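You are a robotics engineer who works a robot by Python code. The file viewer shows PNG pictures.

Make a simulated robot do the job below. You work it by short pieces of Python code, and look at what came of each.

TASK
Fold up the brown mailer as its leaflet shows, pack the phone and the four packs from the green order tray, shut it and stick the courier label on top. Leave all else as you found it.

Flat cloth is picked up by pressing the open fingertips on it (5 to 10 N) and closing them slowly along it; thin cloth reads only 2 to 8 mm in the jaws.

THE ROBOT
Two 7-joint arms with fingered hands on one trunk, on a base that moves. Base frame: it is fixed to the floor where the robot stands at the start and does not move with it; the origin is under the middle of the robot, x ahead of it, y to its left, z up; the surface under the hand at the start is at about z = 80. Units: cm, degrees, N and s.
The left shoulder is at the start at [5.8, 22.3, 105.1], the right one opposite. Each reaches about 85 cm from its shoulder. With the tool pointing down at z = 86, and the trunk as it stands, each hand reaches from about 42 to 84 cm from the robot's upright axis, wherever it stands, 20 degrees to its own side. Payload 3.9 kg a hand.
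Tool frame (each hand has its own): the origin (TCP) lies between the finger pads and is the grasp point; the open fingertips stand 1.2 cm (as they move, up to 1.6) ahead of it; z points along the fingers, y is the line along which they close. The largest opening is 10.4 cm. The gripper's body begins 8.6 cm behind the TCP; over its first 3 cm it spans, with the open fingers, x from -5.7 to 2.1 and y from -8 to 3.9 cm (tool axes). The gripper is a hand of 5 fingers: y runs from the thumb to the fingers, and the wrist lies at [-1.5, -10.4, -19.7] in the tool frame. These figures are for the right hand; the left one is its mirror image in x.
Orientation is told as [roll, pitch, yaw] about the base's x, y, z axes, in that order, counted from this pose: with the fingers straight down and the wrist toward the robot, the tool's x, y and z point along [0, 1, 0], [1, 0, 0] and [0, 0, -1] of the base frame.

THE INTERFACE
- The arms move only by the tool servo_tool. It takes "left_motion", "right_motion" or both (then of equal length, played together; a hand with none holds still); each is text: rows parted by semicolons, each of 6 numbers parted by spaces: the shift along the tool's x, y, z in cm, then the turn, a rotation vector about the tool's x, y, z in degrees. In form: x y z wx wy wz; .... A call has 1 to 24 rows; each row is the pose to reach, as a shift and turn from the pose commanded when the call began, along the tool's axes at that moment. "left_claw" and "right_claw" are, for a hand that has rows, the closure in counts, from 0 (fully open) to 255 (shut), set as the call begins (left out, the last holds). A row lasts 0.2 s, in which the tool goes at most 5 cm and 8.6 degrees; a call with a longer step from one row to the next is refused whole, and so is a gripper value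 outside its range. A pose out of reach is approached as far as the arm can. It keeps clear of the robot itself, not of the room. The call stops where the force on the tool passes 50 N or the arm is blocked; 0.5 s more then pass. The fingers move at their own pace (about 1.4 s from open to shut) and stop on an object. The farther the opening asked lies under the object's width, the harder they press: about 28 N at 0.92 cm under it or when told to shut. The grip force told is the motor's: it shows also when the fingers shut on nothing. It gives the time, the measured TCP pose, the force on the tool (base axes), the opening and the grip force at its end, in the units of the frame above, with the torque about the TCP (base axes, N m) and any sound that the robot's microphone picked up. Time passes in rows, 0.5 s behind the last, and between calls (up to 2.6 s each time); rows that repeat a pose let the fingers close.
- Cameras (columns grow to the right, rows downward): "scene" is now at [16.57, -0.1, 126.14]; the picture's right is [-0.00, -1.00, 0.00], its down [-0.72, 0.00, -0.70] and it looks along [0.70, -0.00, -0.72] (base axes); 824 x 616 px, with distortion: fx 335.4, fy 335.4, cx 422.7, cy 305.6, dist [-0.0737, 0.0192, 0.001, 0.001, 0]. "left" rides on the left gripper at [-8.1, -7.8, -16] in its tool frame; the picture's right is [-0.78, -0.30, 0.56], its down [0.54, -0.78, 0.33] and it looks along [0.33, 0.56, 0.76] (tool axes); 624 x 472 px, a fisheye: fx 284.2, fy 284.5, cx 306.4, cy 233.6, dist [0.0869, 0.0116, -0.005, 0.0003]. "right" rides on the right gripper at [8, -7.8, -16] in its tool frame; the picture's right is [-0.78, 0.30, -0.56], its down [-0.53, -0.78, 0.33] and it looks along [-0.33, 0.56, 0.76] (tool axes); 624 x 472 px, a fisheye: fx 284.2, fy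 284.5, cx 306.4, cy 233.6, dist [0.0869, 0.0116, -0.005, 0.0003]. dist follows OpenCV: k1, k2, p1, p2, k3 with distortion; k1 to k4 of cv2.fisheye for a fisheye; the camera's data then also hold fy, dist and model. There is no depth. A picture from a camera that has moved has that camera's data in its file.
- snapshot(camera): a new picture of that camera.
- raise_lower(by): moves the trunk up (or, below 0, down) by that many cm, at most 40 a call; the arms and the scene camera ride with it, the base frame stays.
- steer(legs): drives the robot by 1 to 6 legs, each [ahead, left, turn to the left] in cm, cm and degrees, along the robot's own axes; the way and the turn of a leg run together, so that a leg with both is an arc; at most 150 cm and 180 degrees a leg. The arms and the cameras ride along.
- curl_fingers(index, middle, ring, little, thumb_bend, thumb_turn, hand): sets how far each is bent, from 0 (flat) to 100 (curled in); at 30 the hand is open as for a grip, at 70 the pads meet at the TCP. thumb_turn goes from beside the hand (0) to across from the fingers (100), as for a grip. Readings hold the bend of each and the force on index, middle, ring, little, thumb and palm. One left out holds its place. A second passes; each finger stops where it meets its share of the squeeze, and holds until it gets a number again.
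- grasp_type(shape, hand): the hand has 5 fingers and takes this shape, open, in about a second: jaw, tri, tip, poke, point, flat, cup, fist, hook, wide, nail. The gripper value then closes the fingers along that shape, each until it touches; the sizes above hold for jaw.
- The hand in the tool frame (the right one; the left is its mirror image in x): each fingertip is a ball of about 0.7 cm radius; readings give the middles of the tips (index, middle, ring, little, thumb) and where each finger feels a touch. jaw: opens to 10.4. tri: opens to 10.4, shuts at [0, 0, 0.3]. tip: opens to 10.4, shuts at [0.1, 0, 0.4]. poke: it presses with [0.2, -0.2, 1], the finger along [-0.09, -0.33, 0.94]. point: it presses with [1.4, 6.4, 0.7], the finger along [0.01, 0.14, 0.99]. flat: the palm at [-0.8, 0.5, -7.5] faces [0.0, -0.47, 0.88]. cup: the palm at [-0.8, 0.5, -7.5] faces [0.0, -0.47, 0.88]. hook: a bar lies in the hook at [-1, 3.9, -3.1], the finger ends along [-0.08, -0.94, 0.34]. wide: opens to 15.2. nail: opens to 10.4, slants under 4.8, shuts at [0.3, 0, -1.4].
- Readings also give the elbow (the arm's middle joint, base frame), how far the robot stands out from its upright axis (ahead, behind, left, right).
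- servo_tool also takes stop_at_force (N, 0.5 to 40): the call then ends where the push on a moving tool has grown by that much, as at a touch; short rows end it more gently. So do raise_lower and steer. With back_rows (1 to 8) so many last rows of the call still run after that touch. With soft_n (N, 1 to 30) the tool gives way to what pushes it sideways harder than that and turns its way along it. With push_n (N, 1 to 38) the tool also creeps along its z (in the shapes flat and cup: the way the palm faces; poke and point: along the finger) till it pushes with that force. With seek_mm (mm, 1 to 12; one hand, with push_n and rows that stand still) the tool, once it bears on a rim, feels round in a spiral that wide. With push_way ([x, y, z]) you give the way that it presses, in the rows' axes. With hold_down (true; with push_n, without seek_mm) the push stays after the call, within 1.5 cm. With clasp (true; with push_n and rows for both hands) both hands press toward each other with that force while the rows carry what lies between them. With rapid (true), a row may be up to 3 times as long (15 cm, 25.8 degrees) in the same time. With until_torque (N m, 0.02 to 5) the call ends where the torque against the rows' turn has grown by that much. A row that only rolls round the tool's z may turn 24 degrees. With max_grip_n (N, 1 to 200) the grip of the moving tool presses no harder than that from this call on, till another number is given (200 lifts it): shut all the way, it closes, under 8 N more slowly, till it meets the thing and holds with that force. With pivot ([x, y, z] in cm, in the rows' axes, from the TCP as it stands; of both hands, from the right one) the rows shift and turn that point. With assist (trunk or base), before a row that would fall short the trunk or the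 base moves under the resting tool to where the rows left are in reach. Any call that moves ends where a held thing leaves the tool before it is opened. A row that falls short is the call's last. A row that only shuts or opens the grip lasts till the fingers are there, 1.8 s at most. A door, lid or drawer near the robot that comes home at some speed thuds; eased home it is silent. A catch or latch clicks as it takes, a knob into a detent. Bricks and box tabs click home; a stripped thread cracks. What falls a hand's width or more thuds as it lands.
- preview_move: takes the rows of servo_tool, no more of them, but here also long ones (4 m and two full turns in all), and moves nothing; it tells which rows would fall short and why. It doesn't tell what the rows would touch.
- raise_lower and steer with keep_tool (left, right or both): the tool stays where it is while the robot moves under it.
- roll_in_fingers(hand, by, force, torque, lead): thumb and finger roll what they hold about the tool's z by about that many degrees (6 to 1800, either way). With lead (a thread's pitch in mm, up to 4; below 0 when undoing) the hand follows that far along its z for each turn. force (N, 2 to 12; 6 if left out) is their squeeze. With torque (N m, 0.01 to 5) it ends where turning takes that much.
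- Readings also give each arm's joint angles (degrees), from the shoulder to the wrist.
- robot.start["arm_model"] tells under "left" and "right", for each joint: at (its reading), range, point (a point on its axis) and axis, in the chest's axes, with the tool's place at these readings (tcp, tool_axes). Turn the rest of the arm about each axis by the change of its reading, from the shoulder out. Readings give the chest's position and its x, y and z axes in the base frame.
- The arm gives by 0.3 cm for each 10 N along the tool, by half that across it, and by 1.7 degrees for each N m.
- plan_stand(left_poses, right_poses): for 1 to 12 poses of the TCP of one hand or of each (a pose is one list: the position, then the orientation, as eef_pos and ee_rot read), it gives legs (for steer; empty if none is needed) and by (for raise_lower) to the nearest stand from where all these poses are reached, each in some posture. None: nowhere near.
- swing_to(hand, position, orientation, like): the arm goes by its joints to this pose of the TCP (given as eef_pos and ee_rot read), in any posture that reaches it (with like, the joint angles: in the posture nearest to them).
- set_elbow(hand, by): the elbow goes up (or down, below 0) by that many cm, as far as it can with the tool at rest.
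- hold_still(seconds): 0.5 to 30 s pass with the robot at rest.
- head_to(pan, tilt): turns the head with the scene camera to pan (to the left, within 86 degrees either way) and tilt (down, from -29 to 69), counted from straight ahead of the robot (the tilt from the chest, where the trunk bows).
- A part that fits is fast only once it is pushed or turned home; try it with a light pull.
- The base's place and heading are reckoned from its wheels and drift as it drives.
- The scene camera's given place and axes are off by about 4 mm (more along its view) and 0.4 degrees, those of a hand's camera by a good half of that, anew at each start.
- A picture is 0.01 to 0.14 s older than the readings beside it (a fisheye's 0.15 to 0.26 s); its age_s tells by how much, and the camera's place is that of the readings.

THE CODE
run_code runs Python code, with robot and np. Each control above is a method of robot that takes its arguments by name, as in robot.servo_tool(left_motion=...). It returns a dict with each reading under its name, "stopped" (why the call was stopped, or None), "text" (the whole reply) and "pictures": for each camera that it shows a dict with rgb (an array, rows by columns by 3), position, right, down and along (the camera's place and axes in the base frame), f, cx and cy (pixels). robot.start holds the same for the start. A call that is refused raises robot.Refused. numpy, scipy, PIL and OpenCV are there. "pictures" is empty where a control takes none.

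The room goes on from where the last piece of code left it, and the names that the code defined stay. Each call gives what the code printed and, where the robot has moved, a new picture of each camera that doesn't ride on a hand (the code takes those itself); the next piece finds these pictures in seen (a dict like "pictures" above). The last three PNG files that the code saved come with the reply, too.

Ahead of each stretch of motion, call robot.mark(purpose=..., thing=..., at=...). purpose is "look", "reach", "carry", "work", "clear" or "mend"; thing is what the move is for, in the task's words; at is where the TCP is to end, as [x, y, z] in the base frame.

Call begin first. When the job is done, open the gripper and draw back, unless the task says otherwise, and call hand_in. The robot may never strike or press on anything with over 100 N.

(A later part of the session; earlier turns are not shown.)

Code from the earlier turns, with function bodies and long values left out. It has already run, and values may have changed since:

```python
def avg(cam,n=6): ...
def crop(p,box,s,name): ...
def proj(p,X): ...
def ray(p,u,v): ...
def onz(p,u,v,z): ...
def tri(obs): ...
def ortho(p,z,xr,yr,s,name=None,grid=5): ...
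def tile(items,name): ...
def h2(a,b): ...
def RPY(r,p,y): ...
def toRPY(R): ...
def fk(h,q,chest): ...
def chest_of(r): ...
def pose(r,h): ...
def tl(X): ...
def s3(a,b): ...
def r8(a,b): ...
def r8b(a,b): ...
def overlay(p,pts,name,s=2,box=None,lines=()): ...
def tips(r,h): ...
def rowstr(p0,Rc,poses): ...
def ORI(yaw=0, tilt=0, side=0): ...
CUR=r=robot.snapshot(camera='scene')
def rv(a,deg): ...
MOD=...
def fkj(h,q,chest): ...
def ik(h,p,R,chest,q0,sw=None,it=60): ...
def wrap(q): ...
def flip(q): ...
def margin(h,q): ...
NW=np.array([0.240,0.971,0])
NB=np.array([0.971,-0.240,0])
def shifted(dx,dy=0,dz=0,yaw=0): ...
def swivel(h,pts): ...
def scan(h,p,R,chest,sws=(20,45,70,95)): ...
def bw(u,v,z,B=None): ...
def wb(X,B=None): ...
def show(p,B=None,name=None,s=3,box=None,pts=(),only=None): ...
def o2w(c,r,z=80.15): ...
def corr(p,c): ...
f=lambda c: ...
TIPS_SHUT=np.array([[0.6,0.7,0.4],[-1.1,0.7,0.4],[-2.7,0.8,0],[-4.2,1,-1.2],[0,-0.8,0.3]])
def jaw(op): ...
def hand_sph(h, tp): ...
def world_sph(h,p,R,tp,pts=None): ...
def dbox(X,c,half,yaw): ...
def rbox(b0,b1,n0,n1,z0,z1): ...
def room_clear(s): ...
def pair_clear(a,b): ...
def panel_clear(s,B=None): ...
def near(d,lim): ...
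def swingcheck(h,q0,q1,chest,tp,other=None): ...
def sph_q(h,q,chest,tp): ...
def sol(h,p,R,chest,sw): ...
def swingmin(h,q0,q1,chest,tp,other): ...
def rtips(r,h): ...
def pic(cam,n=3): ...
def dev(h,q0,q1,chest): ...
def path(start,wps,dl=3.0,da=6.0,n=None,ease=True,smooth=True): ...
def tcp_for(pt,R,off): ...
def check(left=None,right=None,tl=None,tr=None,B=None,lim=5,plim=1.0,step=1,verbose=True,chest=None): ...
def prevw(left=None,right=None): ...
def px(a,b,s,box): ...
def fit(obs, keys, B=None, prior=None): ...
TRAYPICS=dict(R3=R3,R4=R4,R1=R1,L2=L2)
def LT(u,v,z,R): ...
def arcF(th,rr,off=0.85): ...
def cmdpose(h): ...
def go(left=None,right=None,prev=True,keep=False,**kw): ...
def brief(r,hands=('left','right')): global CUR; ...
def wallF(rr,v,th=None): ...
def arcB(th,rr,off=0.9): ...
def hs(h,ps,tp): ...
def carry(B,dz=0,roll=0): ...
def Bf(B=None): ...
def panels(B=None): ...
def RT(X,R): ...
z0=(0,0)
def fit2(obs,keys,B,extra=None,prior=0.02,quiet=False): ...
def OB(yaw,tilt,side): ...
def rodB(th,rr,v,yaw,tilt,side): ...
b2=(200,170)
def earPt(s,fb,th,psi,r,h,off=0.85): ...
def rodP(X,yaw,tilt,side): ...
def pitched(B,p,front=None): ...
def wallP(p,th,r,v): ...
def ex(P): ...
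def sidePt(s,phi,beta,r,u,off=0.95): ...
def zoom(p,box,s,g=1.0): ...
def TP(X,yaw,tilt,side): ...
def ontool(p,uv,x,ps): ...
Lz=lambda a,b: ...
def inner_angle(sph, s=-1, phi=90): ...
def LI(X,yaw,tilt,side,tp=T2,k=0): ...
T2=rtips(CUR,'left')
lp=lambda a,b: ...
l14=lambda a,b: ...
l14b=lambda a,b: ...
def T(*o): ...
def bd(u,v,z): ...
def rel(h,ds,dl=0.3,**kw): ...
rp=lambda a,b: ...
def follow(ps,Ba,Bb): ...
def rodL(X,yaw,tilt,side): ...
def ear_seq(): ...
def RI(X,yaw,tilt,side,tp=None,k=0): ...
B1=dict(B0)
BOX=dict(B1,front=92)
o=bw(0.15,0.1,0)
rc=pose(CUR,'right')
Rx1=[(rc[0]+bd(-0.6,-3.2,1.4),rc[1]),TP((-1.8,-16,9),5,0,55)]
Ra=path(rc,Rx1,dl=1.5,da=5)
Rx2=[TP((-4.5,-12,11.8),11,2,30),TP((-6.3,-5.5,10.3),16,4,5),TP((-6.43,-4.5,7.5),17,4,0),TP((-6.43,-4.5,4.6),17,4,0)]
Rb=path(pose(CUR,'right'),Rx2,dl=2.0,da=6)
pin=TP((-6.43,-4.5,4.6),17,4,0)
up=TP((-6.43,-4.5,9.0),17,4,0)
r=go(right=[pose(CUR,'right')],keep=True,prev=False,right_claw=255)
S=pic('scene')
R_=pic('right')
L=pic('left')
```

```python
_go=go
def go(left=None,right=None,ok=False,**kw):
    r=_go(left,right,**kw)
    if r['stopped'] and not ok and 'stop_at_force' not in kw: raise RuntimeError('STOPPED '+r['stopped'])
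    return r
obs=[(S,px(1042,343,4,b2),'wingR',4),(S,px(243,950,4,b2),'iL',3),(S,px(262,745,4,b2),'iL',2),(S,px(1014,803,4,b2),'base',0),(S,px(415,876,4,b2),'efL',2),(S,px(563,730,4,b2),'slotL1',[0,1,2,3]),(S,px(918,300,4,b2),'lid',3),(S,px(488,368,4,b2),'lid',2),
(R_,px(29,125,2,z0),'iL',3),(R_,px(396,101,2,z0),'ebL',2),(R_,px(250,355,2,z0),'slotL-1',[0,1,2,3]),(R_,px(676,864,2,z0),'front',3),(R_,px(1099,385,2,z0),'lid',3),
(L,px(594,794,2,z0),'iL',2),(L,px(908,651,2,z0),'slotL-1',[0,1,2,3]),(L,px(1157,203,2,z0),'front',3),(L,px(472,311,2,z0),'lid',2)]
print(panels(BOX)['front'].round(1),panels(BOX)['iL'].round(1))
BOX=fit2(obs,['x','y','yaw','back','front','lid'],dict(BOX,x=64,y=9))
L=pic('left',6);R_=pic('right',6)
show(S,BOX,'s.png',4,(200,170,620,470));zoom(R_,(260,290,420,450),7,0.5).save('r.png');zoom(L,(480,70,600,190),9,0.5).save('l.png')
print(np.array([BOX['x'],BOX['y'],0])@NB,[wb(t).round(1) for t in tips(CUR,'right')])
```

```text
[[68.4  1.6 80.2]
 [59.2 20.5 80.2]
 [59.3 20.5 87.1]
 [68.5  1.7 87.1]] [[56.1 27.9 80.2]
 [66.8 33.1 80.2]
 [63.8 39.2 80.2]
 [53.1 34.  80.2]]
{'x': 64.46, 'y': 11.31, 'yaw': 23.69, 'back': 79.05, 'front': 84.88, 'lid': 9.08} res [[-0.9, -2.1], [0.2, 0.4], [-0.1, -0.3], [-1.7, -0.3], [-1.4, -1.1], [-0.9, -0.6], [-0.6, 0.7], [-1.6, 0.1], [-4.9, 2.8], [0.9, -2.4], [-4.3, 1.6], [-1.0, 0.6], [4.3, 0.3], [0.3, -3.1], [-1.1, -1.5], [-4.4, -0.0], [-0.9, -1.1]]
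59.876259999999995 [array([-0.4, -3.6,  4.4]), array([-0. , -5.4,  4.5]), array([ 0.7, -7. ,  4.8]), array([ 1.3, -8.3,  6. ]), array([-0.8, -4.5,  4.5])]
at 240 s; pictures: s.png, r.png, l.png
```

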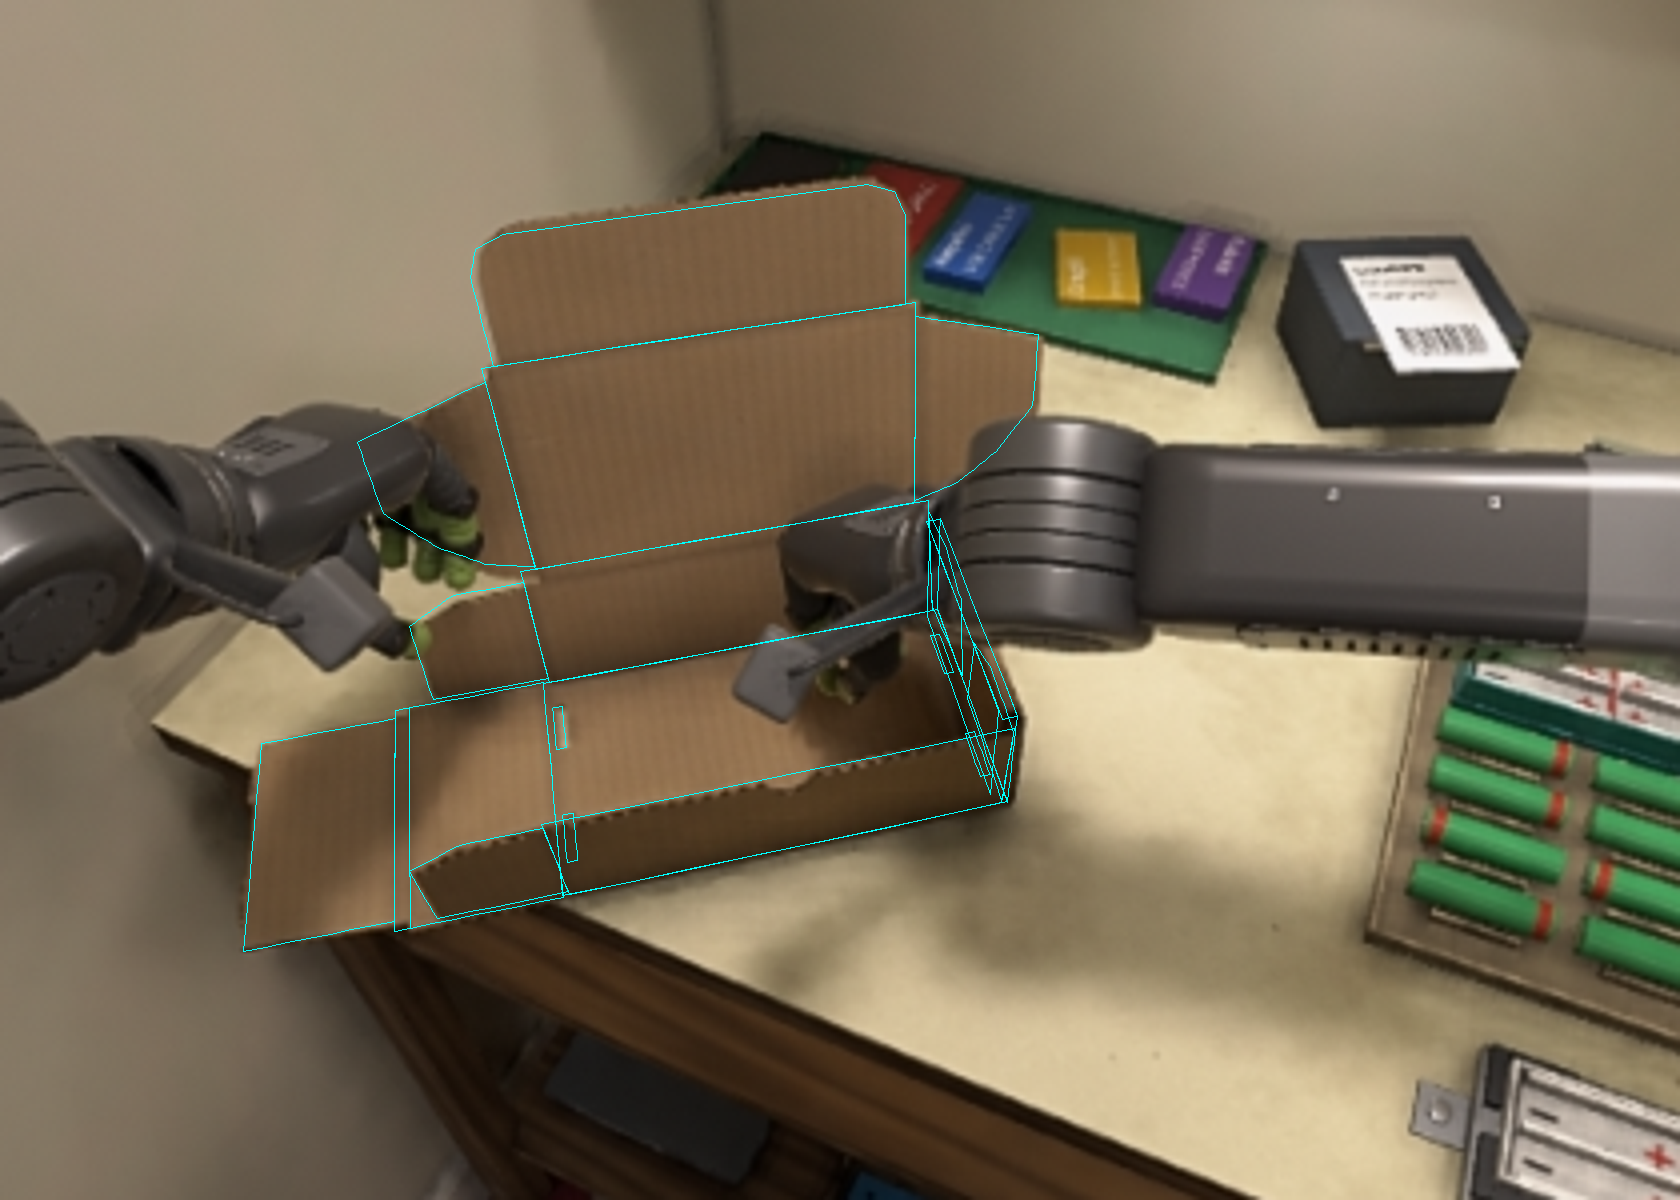

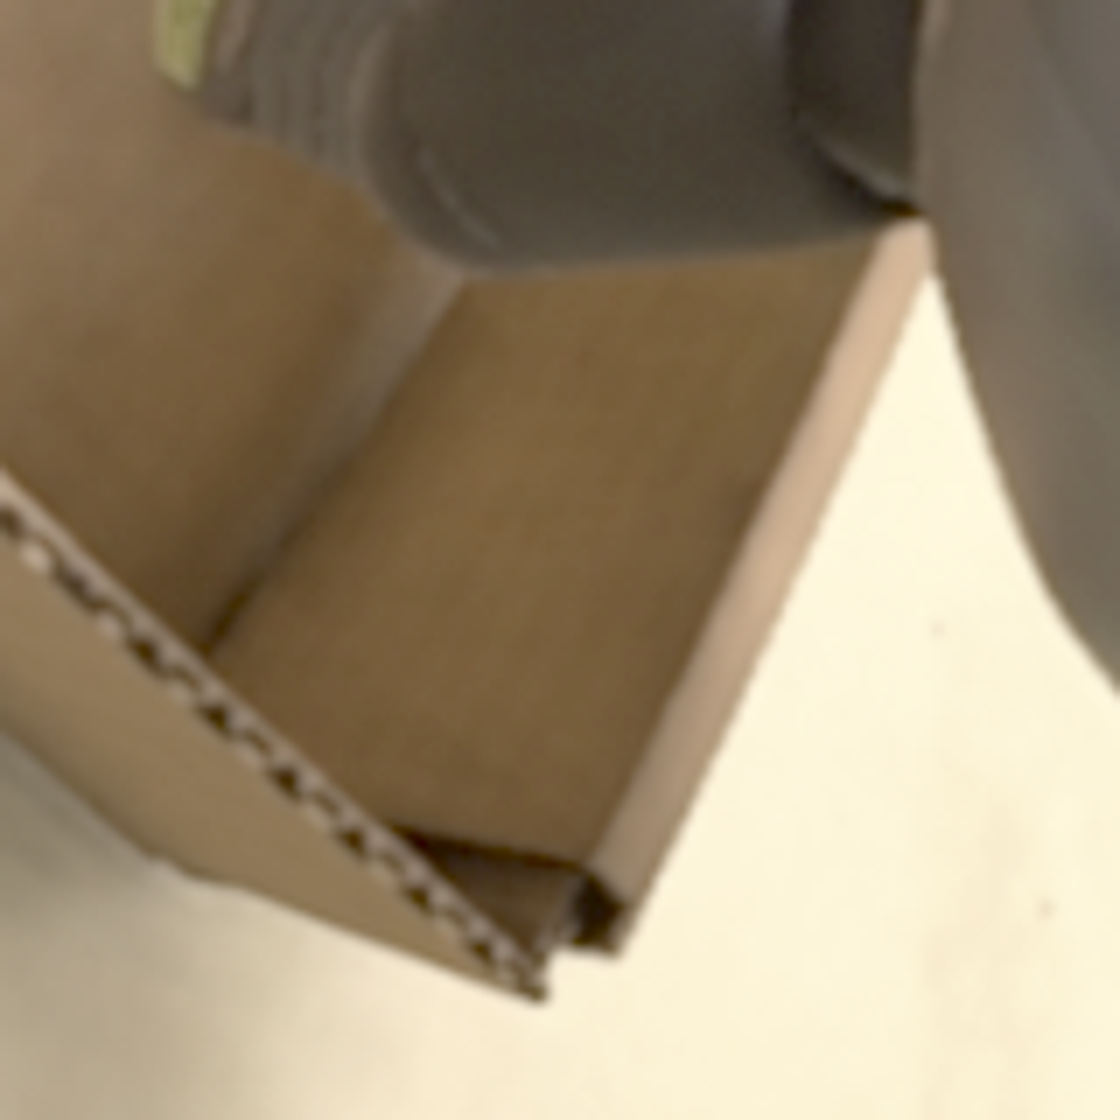

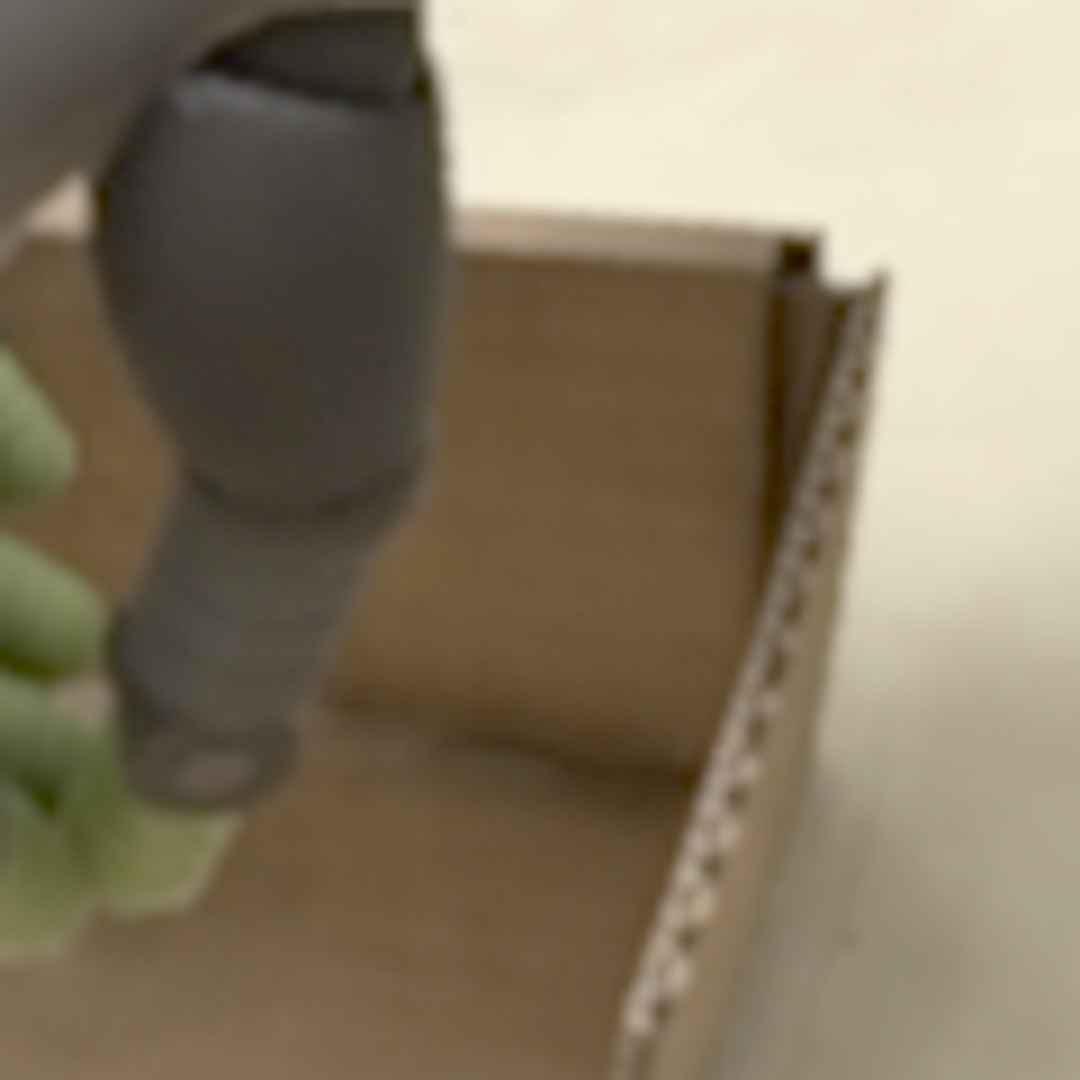

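```python
BOX.update(back=83,lid=5)
Wp=[TP((-2.0,-4.6,8.3),19,4,0),TP((-5.5,-4.5,9.3),18,2,0),TP((-6.9,-4.5,7.8),17,1,0),TP((-6.8,-4.5,4.6),17,0,0)]
Rb=path(pose(CUR,'right'),Wp,dl=1.5,da=6);print(len(Rb));check(right=Rb,tr=jaw(4.5),lim=2.5,plim=1.0,step=1)
robot.mark(purpose='mend',thing='brown mailer (front wall)',at=Wp[-1][0].round(1).tolist())
r=go(right=Rb,right_claw=145)
print(CUR['right_fingertips'],[wb(t).round(1) for t in tips(CUR,'right')])
assert max(CUR['right_finger forces'])<1
r=go(right=[pose(CUR,'right')],keep=True,prev=False,right_claw=255)
S=pic('scene');R_=pic('right');L=pic('left')
show(S,BOX,'s.png',4,(200,170,620,470));show(R_,BOX,'r.png',2);show(L,BOX,'l.png',2)
```

```text
11
0  r:[65.6  6.9 85.7] {}{} pair 8.9
1  r:[65.4  6.7 86.7] {}{} pair 8.6
2  r:[65.   6.5 87.7] {}{} pair 8.4
3  r:[64.3  6.2 88.4] {}{} pair 8.3
4  r:[63.   5.7 89. ] {}{'front': (0.8, 28)} pair 8.2
5  r:[61.5  5.1 89.3] {}{} pair 8.3
6  r:[60.3  4.6 88.6] {}{} pair 8.6
7  r:[59.9  4.4 87.4] {}{} pair 8.7
8  r:[60.   4.4 86.4] {}{} pair 8.9
9  r:[60.   4.4 85.5] {}{} pair 9.1
10  r:[60.   4.5 84.6] {}{} pair 9.3
t 243.2 stopped: None
right [60.0, 4.72, 84.58] [0.5, -0.1, 40.3] F [-0.9, -0.2, 0.1] op 4.44 g 0.1 ff [0.0, 0.0, 0.0, 0.0, 0.0, 0.0] q [87, 25, -101, 108, 46, -59, 65] sw 94 {}
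[[0.56, 2.92, 0.39], [-1.09, 3.04, 0.36], [-2.7, 3.07, 0.01], [-4.28, 3.25, -1.26], [0.01, -2.99, 0.25]] [array([-4.1, -2.9,  4.2]), array([-3.5, -4.4,  4.2]), array([-3. , -6. ,  4.6]), array([-2.4, -7.4,  5.8]), array([-9.6, -5.1,  4.3])]
t 245.1 stopped: None
right [60.05, 4.71, 84.59] [0.5, -0.2, 40.2] F [0.12, -0.13, 0.22] op 0.04 g 28.0 ff [16.4, 5.4, 0.0, 0.0, 21.7, 0.0] q [87, 25, -101, 108, 46, -59, 65] sw 94 {}
  > right_touch: [[0.76, 0.44, 0.54], [-0.86, -0.14, 0.35], -, -, [0.14, -0.2, 0.23]]
at 245 s; pictures: scene, s.png, r.png, l.png
```

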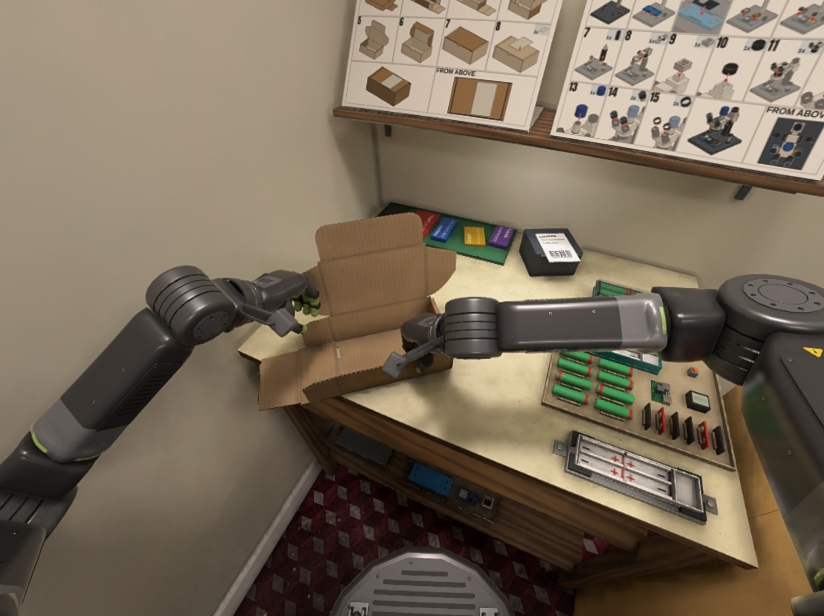

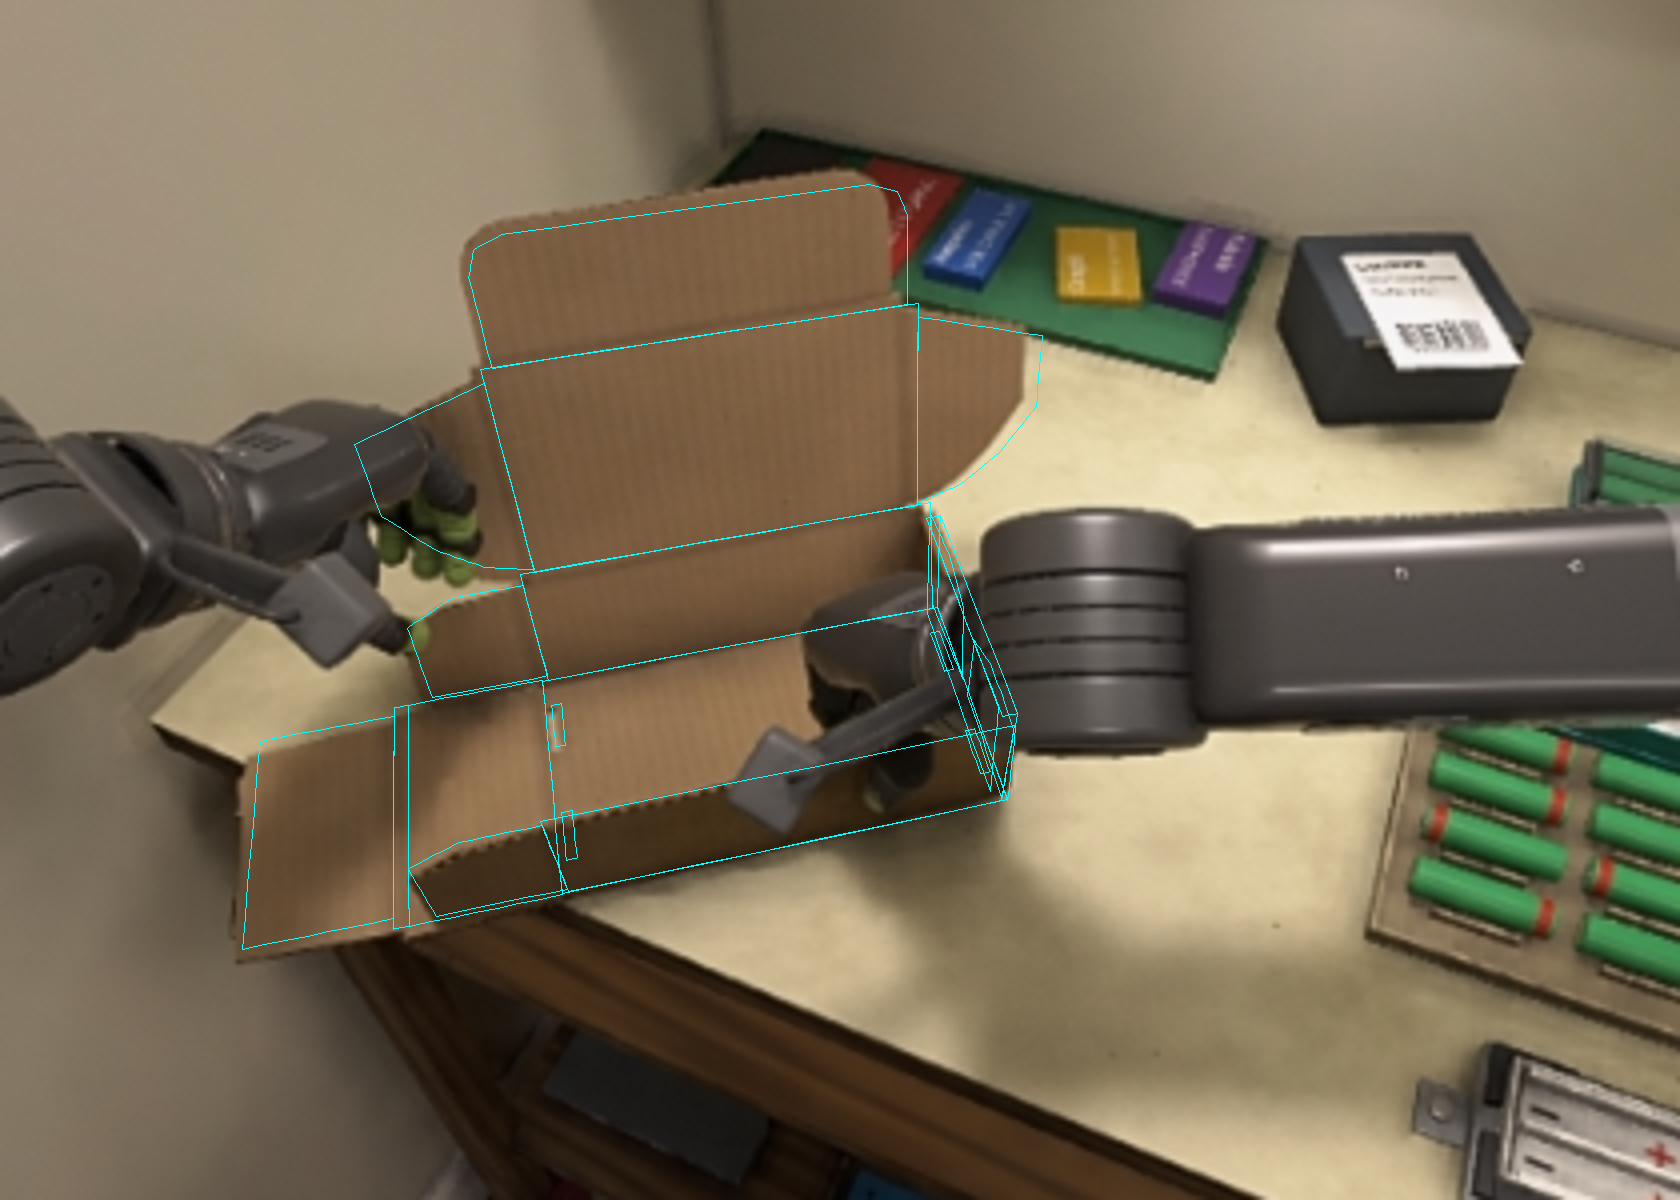

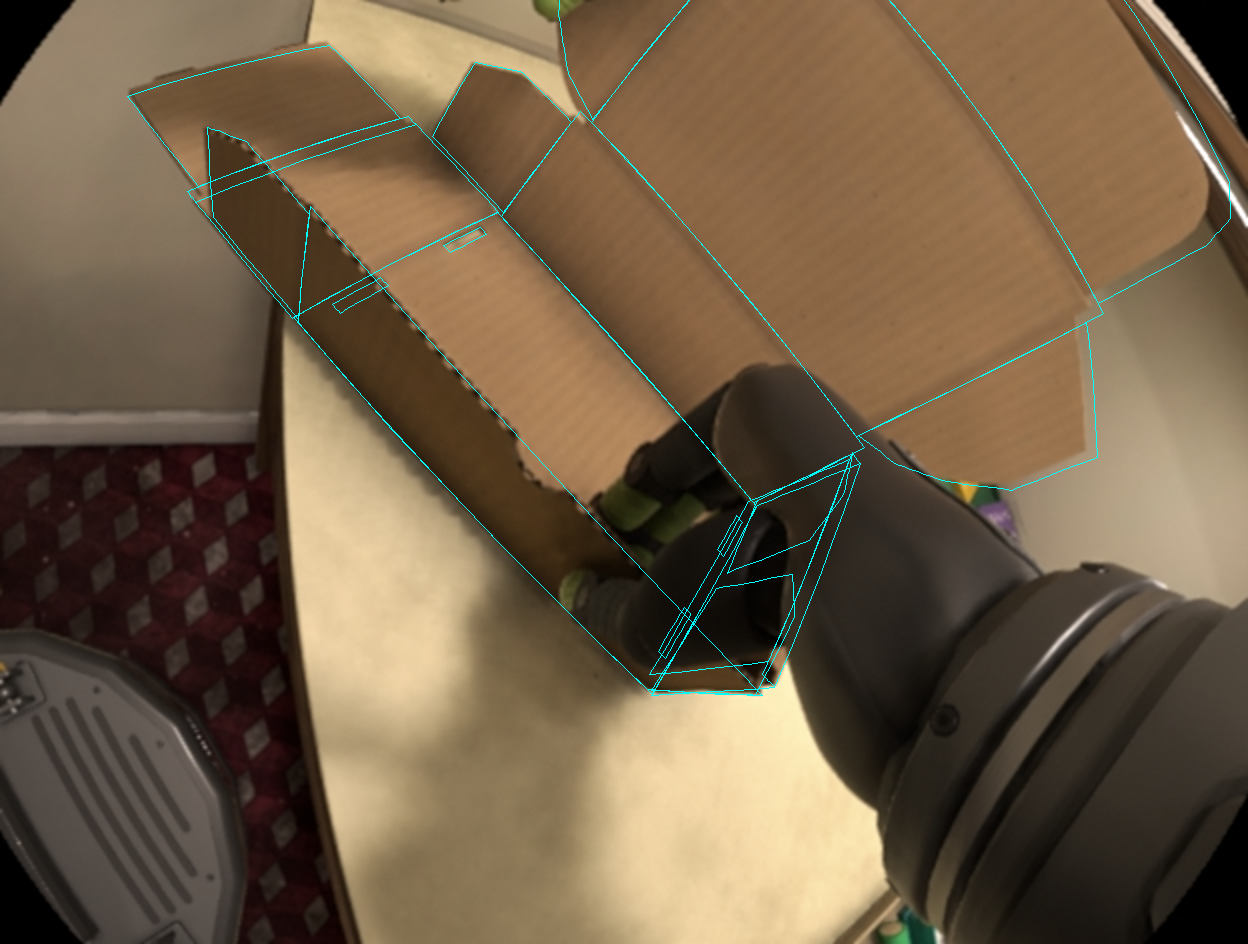

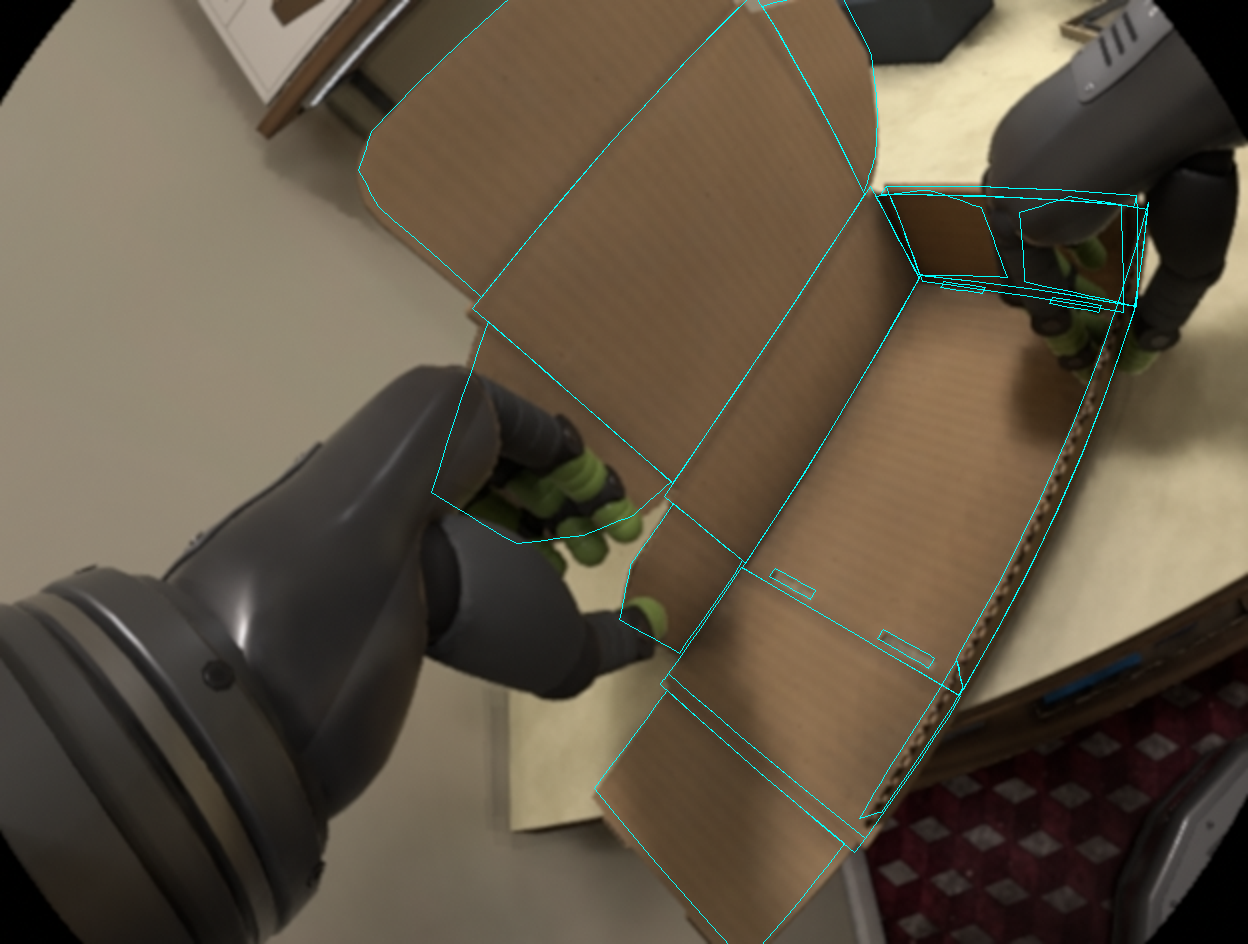

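```python
BOX.update(yaw=24.4)
B2=dict(BOX);BT=dict(BOX,x=69.0,y=-4.3,yaw=-14)
pr=pose(CUR,'right');Bs=[];Wp=[]
for t,dz in [(0.12,0.35),(0.5,0.45),(0.9,0.35),(1,0)]:
    Bi=dict(B2,x=B2['x']+t*(BT['x']-B2['x']),y=B2['y']+t*(BT['y']-B2['y']),yaw=B2['yaw']+t*(BT['yaw']-B2['yaw']))
    p,R=follow(pr,B2,Bi);Wp.append((p+[0,0,dz],R));Bs.append(Bi)
    print(near(panel_clear(hs('left',pose(CUR,'left'),T2),Bi),4),[ (k,round(min((panels(Bi)[k]@NW)),1)) for k in ('sR','wingR')])
Rb=path(pr,Wp,dl=1.2,da=3);print(len(Rb));check(right=Rb,tr=TIPS_SHUT,lim=3.4,plim=0,step=4)
robot.mark(purpose='carry',thing='brown mailer',at=Wp[-1][0].round(1).tolist())
r=go(right=Rb)
BOX=dict(BT)
S=pic('scene');R_=pic('right');L=pic('left')
show(S,BOX,'s.png',4,(240,170,660,470));show(R_,BOX,'r.png',2);show(L,BOX,'l.png',2)
```

```text
{'wingL': (1.5, 17)} [('sR', np.float64(12.2)), ('wingR', np.float64(15.7))]
{} [('sR', np.float64(7.1)), ('wingR', np.float64(6.9))]
{} [('sR', np.float64(2.6)), ('wingR', np.float64(-1.5))]
{} [('sR', np.float64(1.6)), ('wingR', np.float64(-3.5))]
16
0  r:[60.1  4.2 84.7] {} pair 9.2
4  r:[60.2  1.5 85. ] {} pair 10.0
8  r:[60.5 -2.2 85. ] {} pair 11.3
12  r:[61.1 -5.3 85. ] {} pair 12.7
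15  r:[61.4 -6.7 84.6] {} pair 13.6
t 248.9 stopped: None
right [61.37, -6.82, 84.71] [0.4, -0.1, 2.0] F [-0.4, 0.4, 1.4] op 0.0 g 27.4 ff [16.3, 6.3, 3.2, 0.0, 26.1, 0.1] q [84, 35, -99, 118, 38, -83, 96] sw 92 {}
  > right_touch: [[0.72, 0.26, 0.45], [-0.98, -0.15, 0.3], [-2.58, -0.45, 0.0], -, [-0.04, -0.15, 0.14]]
at 249 s; pictures: scene, s.png, r.png, l.png
```

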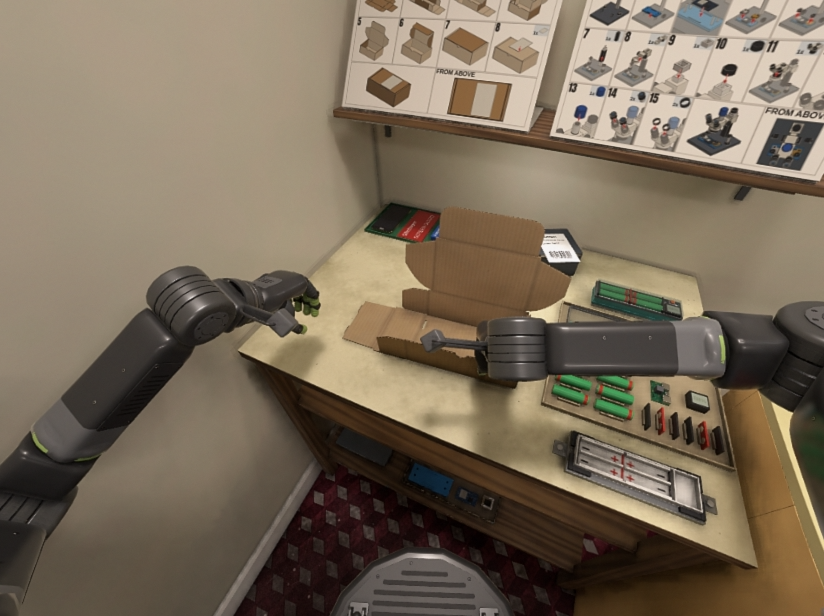

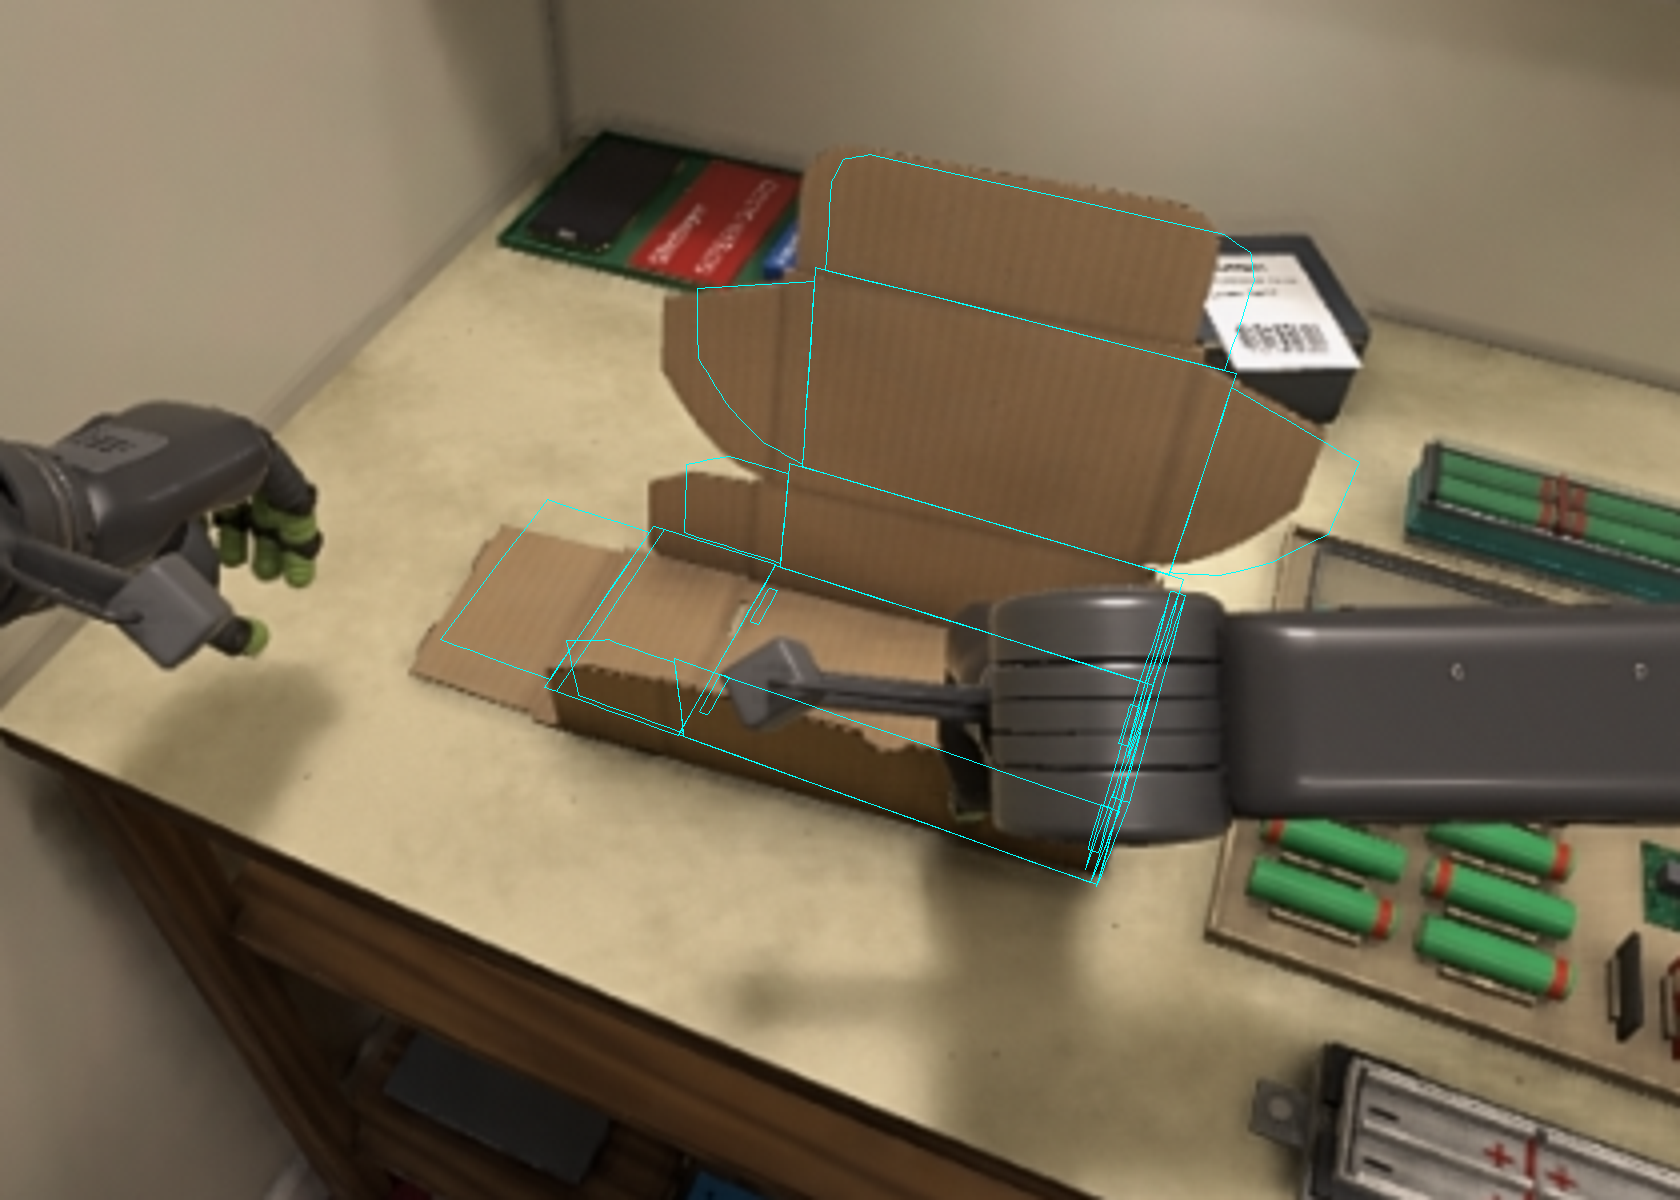

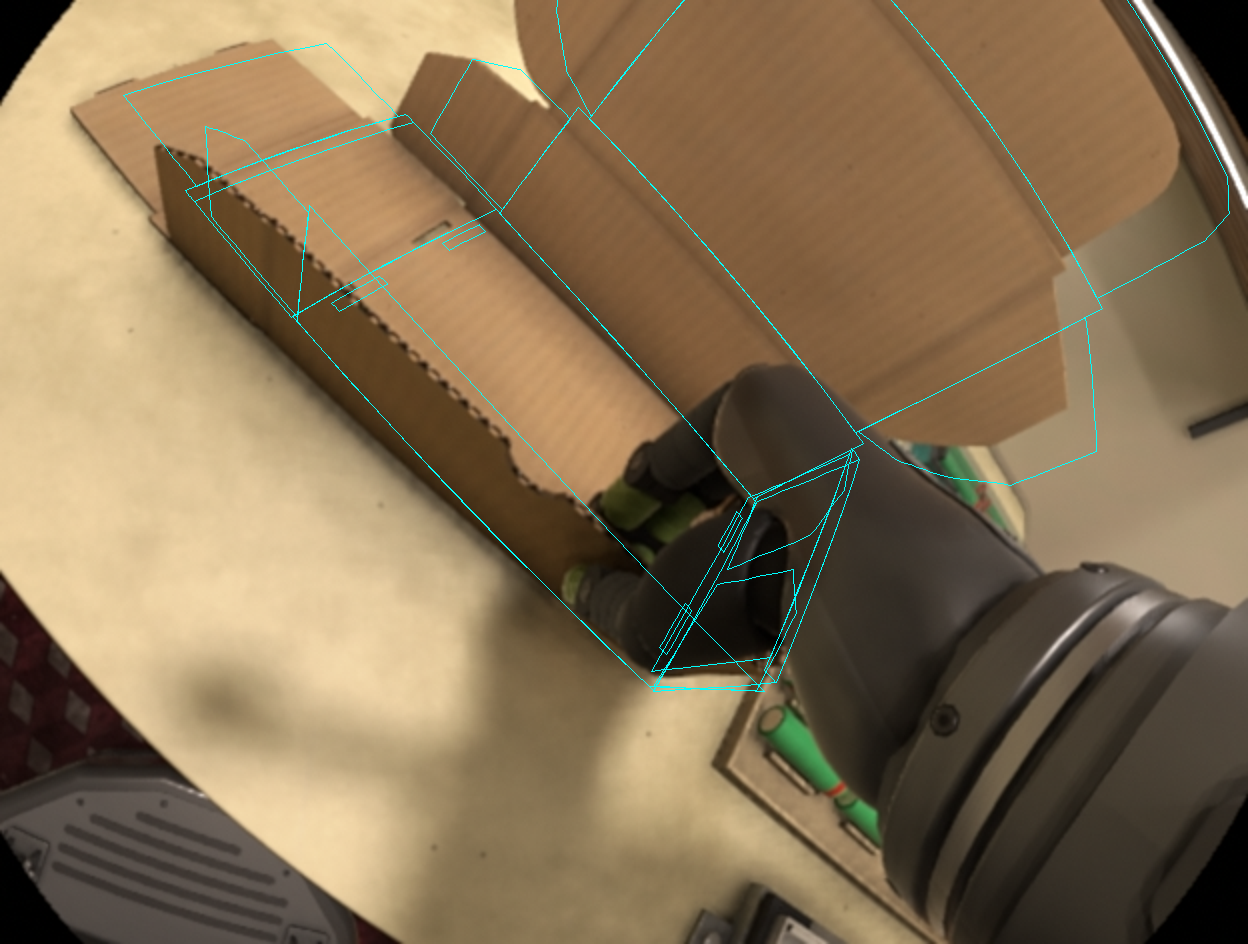

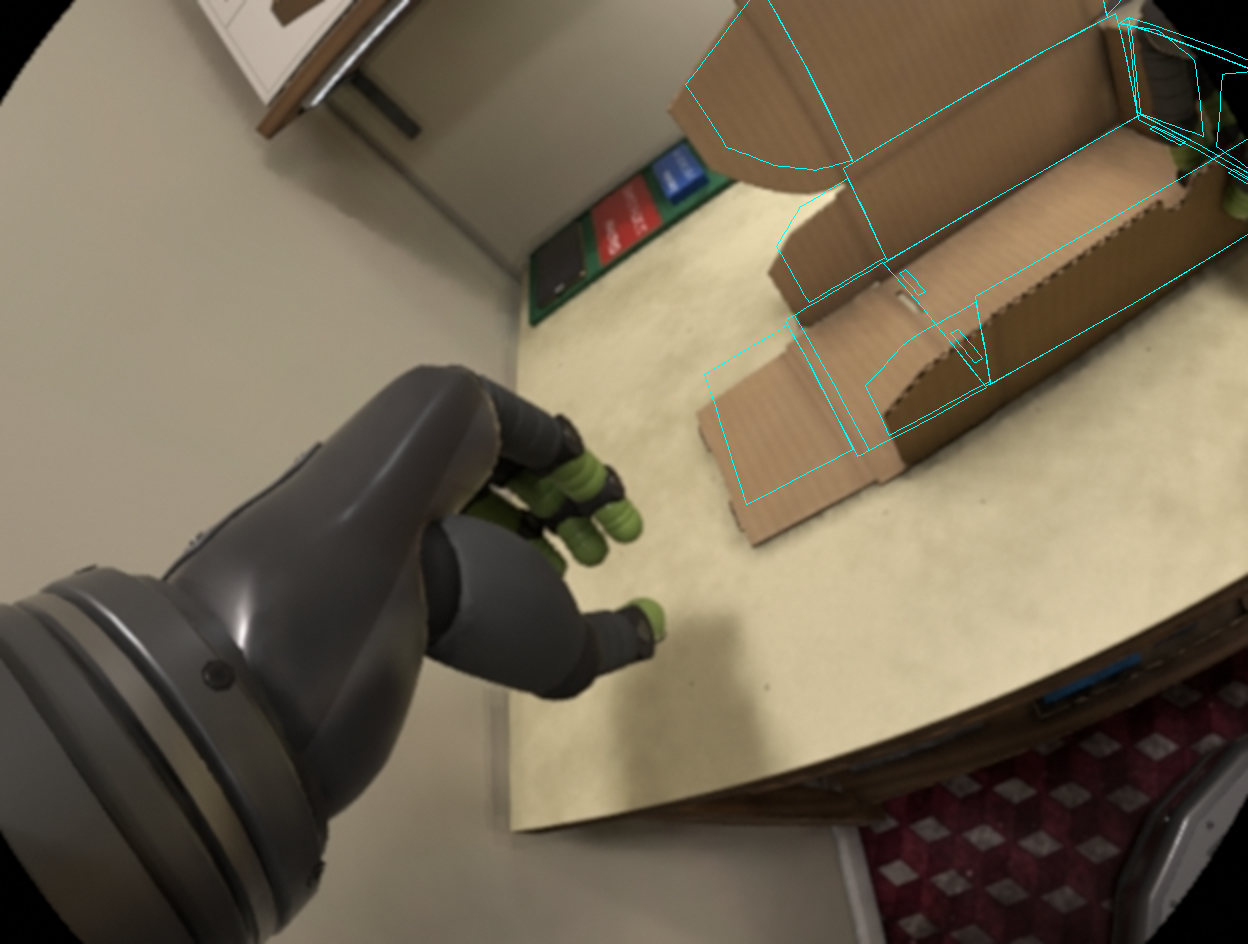

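```python
print(MOD['right']['rng'].tolist(),MOD['left']['rng'].tolist())
robot.mark(purpose='work',thing='brown mailer (hold it down)',at=pose(CUR,'right')[0].round(1).tolist())
pp=pose(CUR,'right')
r=go(right=[pp]*4,keep=True,prev=False,push_n=14,hold_down=True,push_way=list(pp[1].T@[0,0,-1]))
robot.mark(purpose='reach',thing='brown mailer (left back ear)',at=[85,19,79])
r=robot.curl_fingers(hand='left',index=0,middle=0,ring=0,little=0,thumb_bend=36,thumb_turn=15);brief(r)
print(CUR['left_fingertips'],CUR['left_bend'])
S=pic('scene');R_=pic('right');L=pic('left')
Bt=dict(BOX,x=68.4,y=-3.5,yaw=-8)
show(S,Bt,'s.png',4,(240,170,660,470));show(R_,Bt,'r.png',2);show(L,Bt,'l.png',2)
```

```text
[[-66.0, 170.0], [-23.0, 147.0], [-147.0, 147.0], [2.0, 144.0], [-164.0, 164.0], [-115.0, 115.0], [-172.0, 172.0]] [[-66.0, 170.0], [-23.0, 147.0], [-147.0, 147.0], [2.0, 144.0], [-164.0, 164.0], [-115.0, 115.0], [-172.0, 172.0]]
t 249.8 stopped: None
right [61.46, -6.69, 84.43] [0.4, -0.6, 1.9] F [-1.24, -1.11, 10.13] op 0.0 g 28.0 ff [17.9, 7.1, 3.1, 0.1, 28.3, 0.0] q [83, 35, -99, 118, 38, -82, 96] sw 92 {}
  > right_touch: [[0.6, 0.22, 0.43], [-1.0, -0.06, 0.35], [-2.59, -0.54, 0.04], -, [0.01, -0.3, 0.17]]
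t 251.9 stopped: None
left [61.03, 24.86, 92.03] [-0.6, -12.1, -8.1] F [0.18, -0.18, 0.08] op 13.57 g 0.1 ff [0.0, 0.1, 0.1, 0.0, 0.0, 0.0] q [35, 48, -26, 122, 40, -74, 29] sw 54 {'wallL': 1.2}
right [61.47, -6.68, 84.43] [0.4, -0.6, 1.9] F [-0.66, -1.24, 13.96] op 0.0 g 27.8 ff [17.7, 7.1, 3.1, 0.1, 26.3, 0.0] q [83, 35, -99, 118, 37, -83, 96] sw 92 {}
  > right_touch: [[0.61, 0.23, 0.42], [-0.98, -0.08, 0.28], [-2.64, -0.55, -0.01], -, [0.0, -0.29, 0.2]]
[[-1.13, 9.13, -1.78], [1.02, 10.31, -1.63], [3.22, 9.71, -2.41], [5.36, 7.55, -3.68], [-6.69, -4.91, -1.57]] [4.0, 3.0, 0.0, 1.0, 32.0, 56.0]
at 252 s; pictures: scene, s.png, r.png, l.png
```

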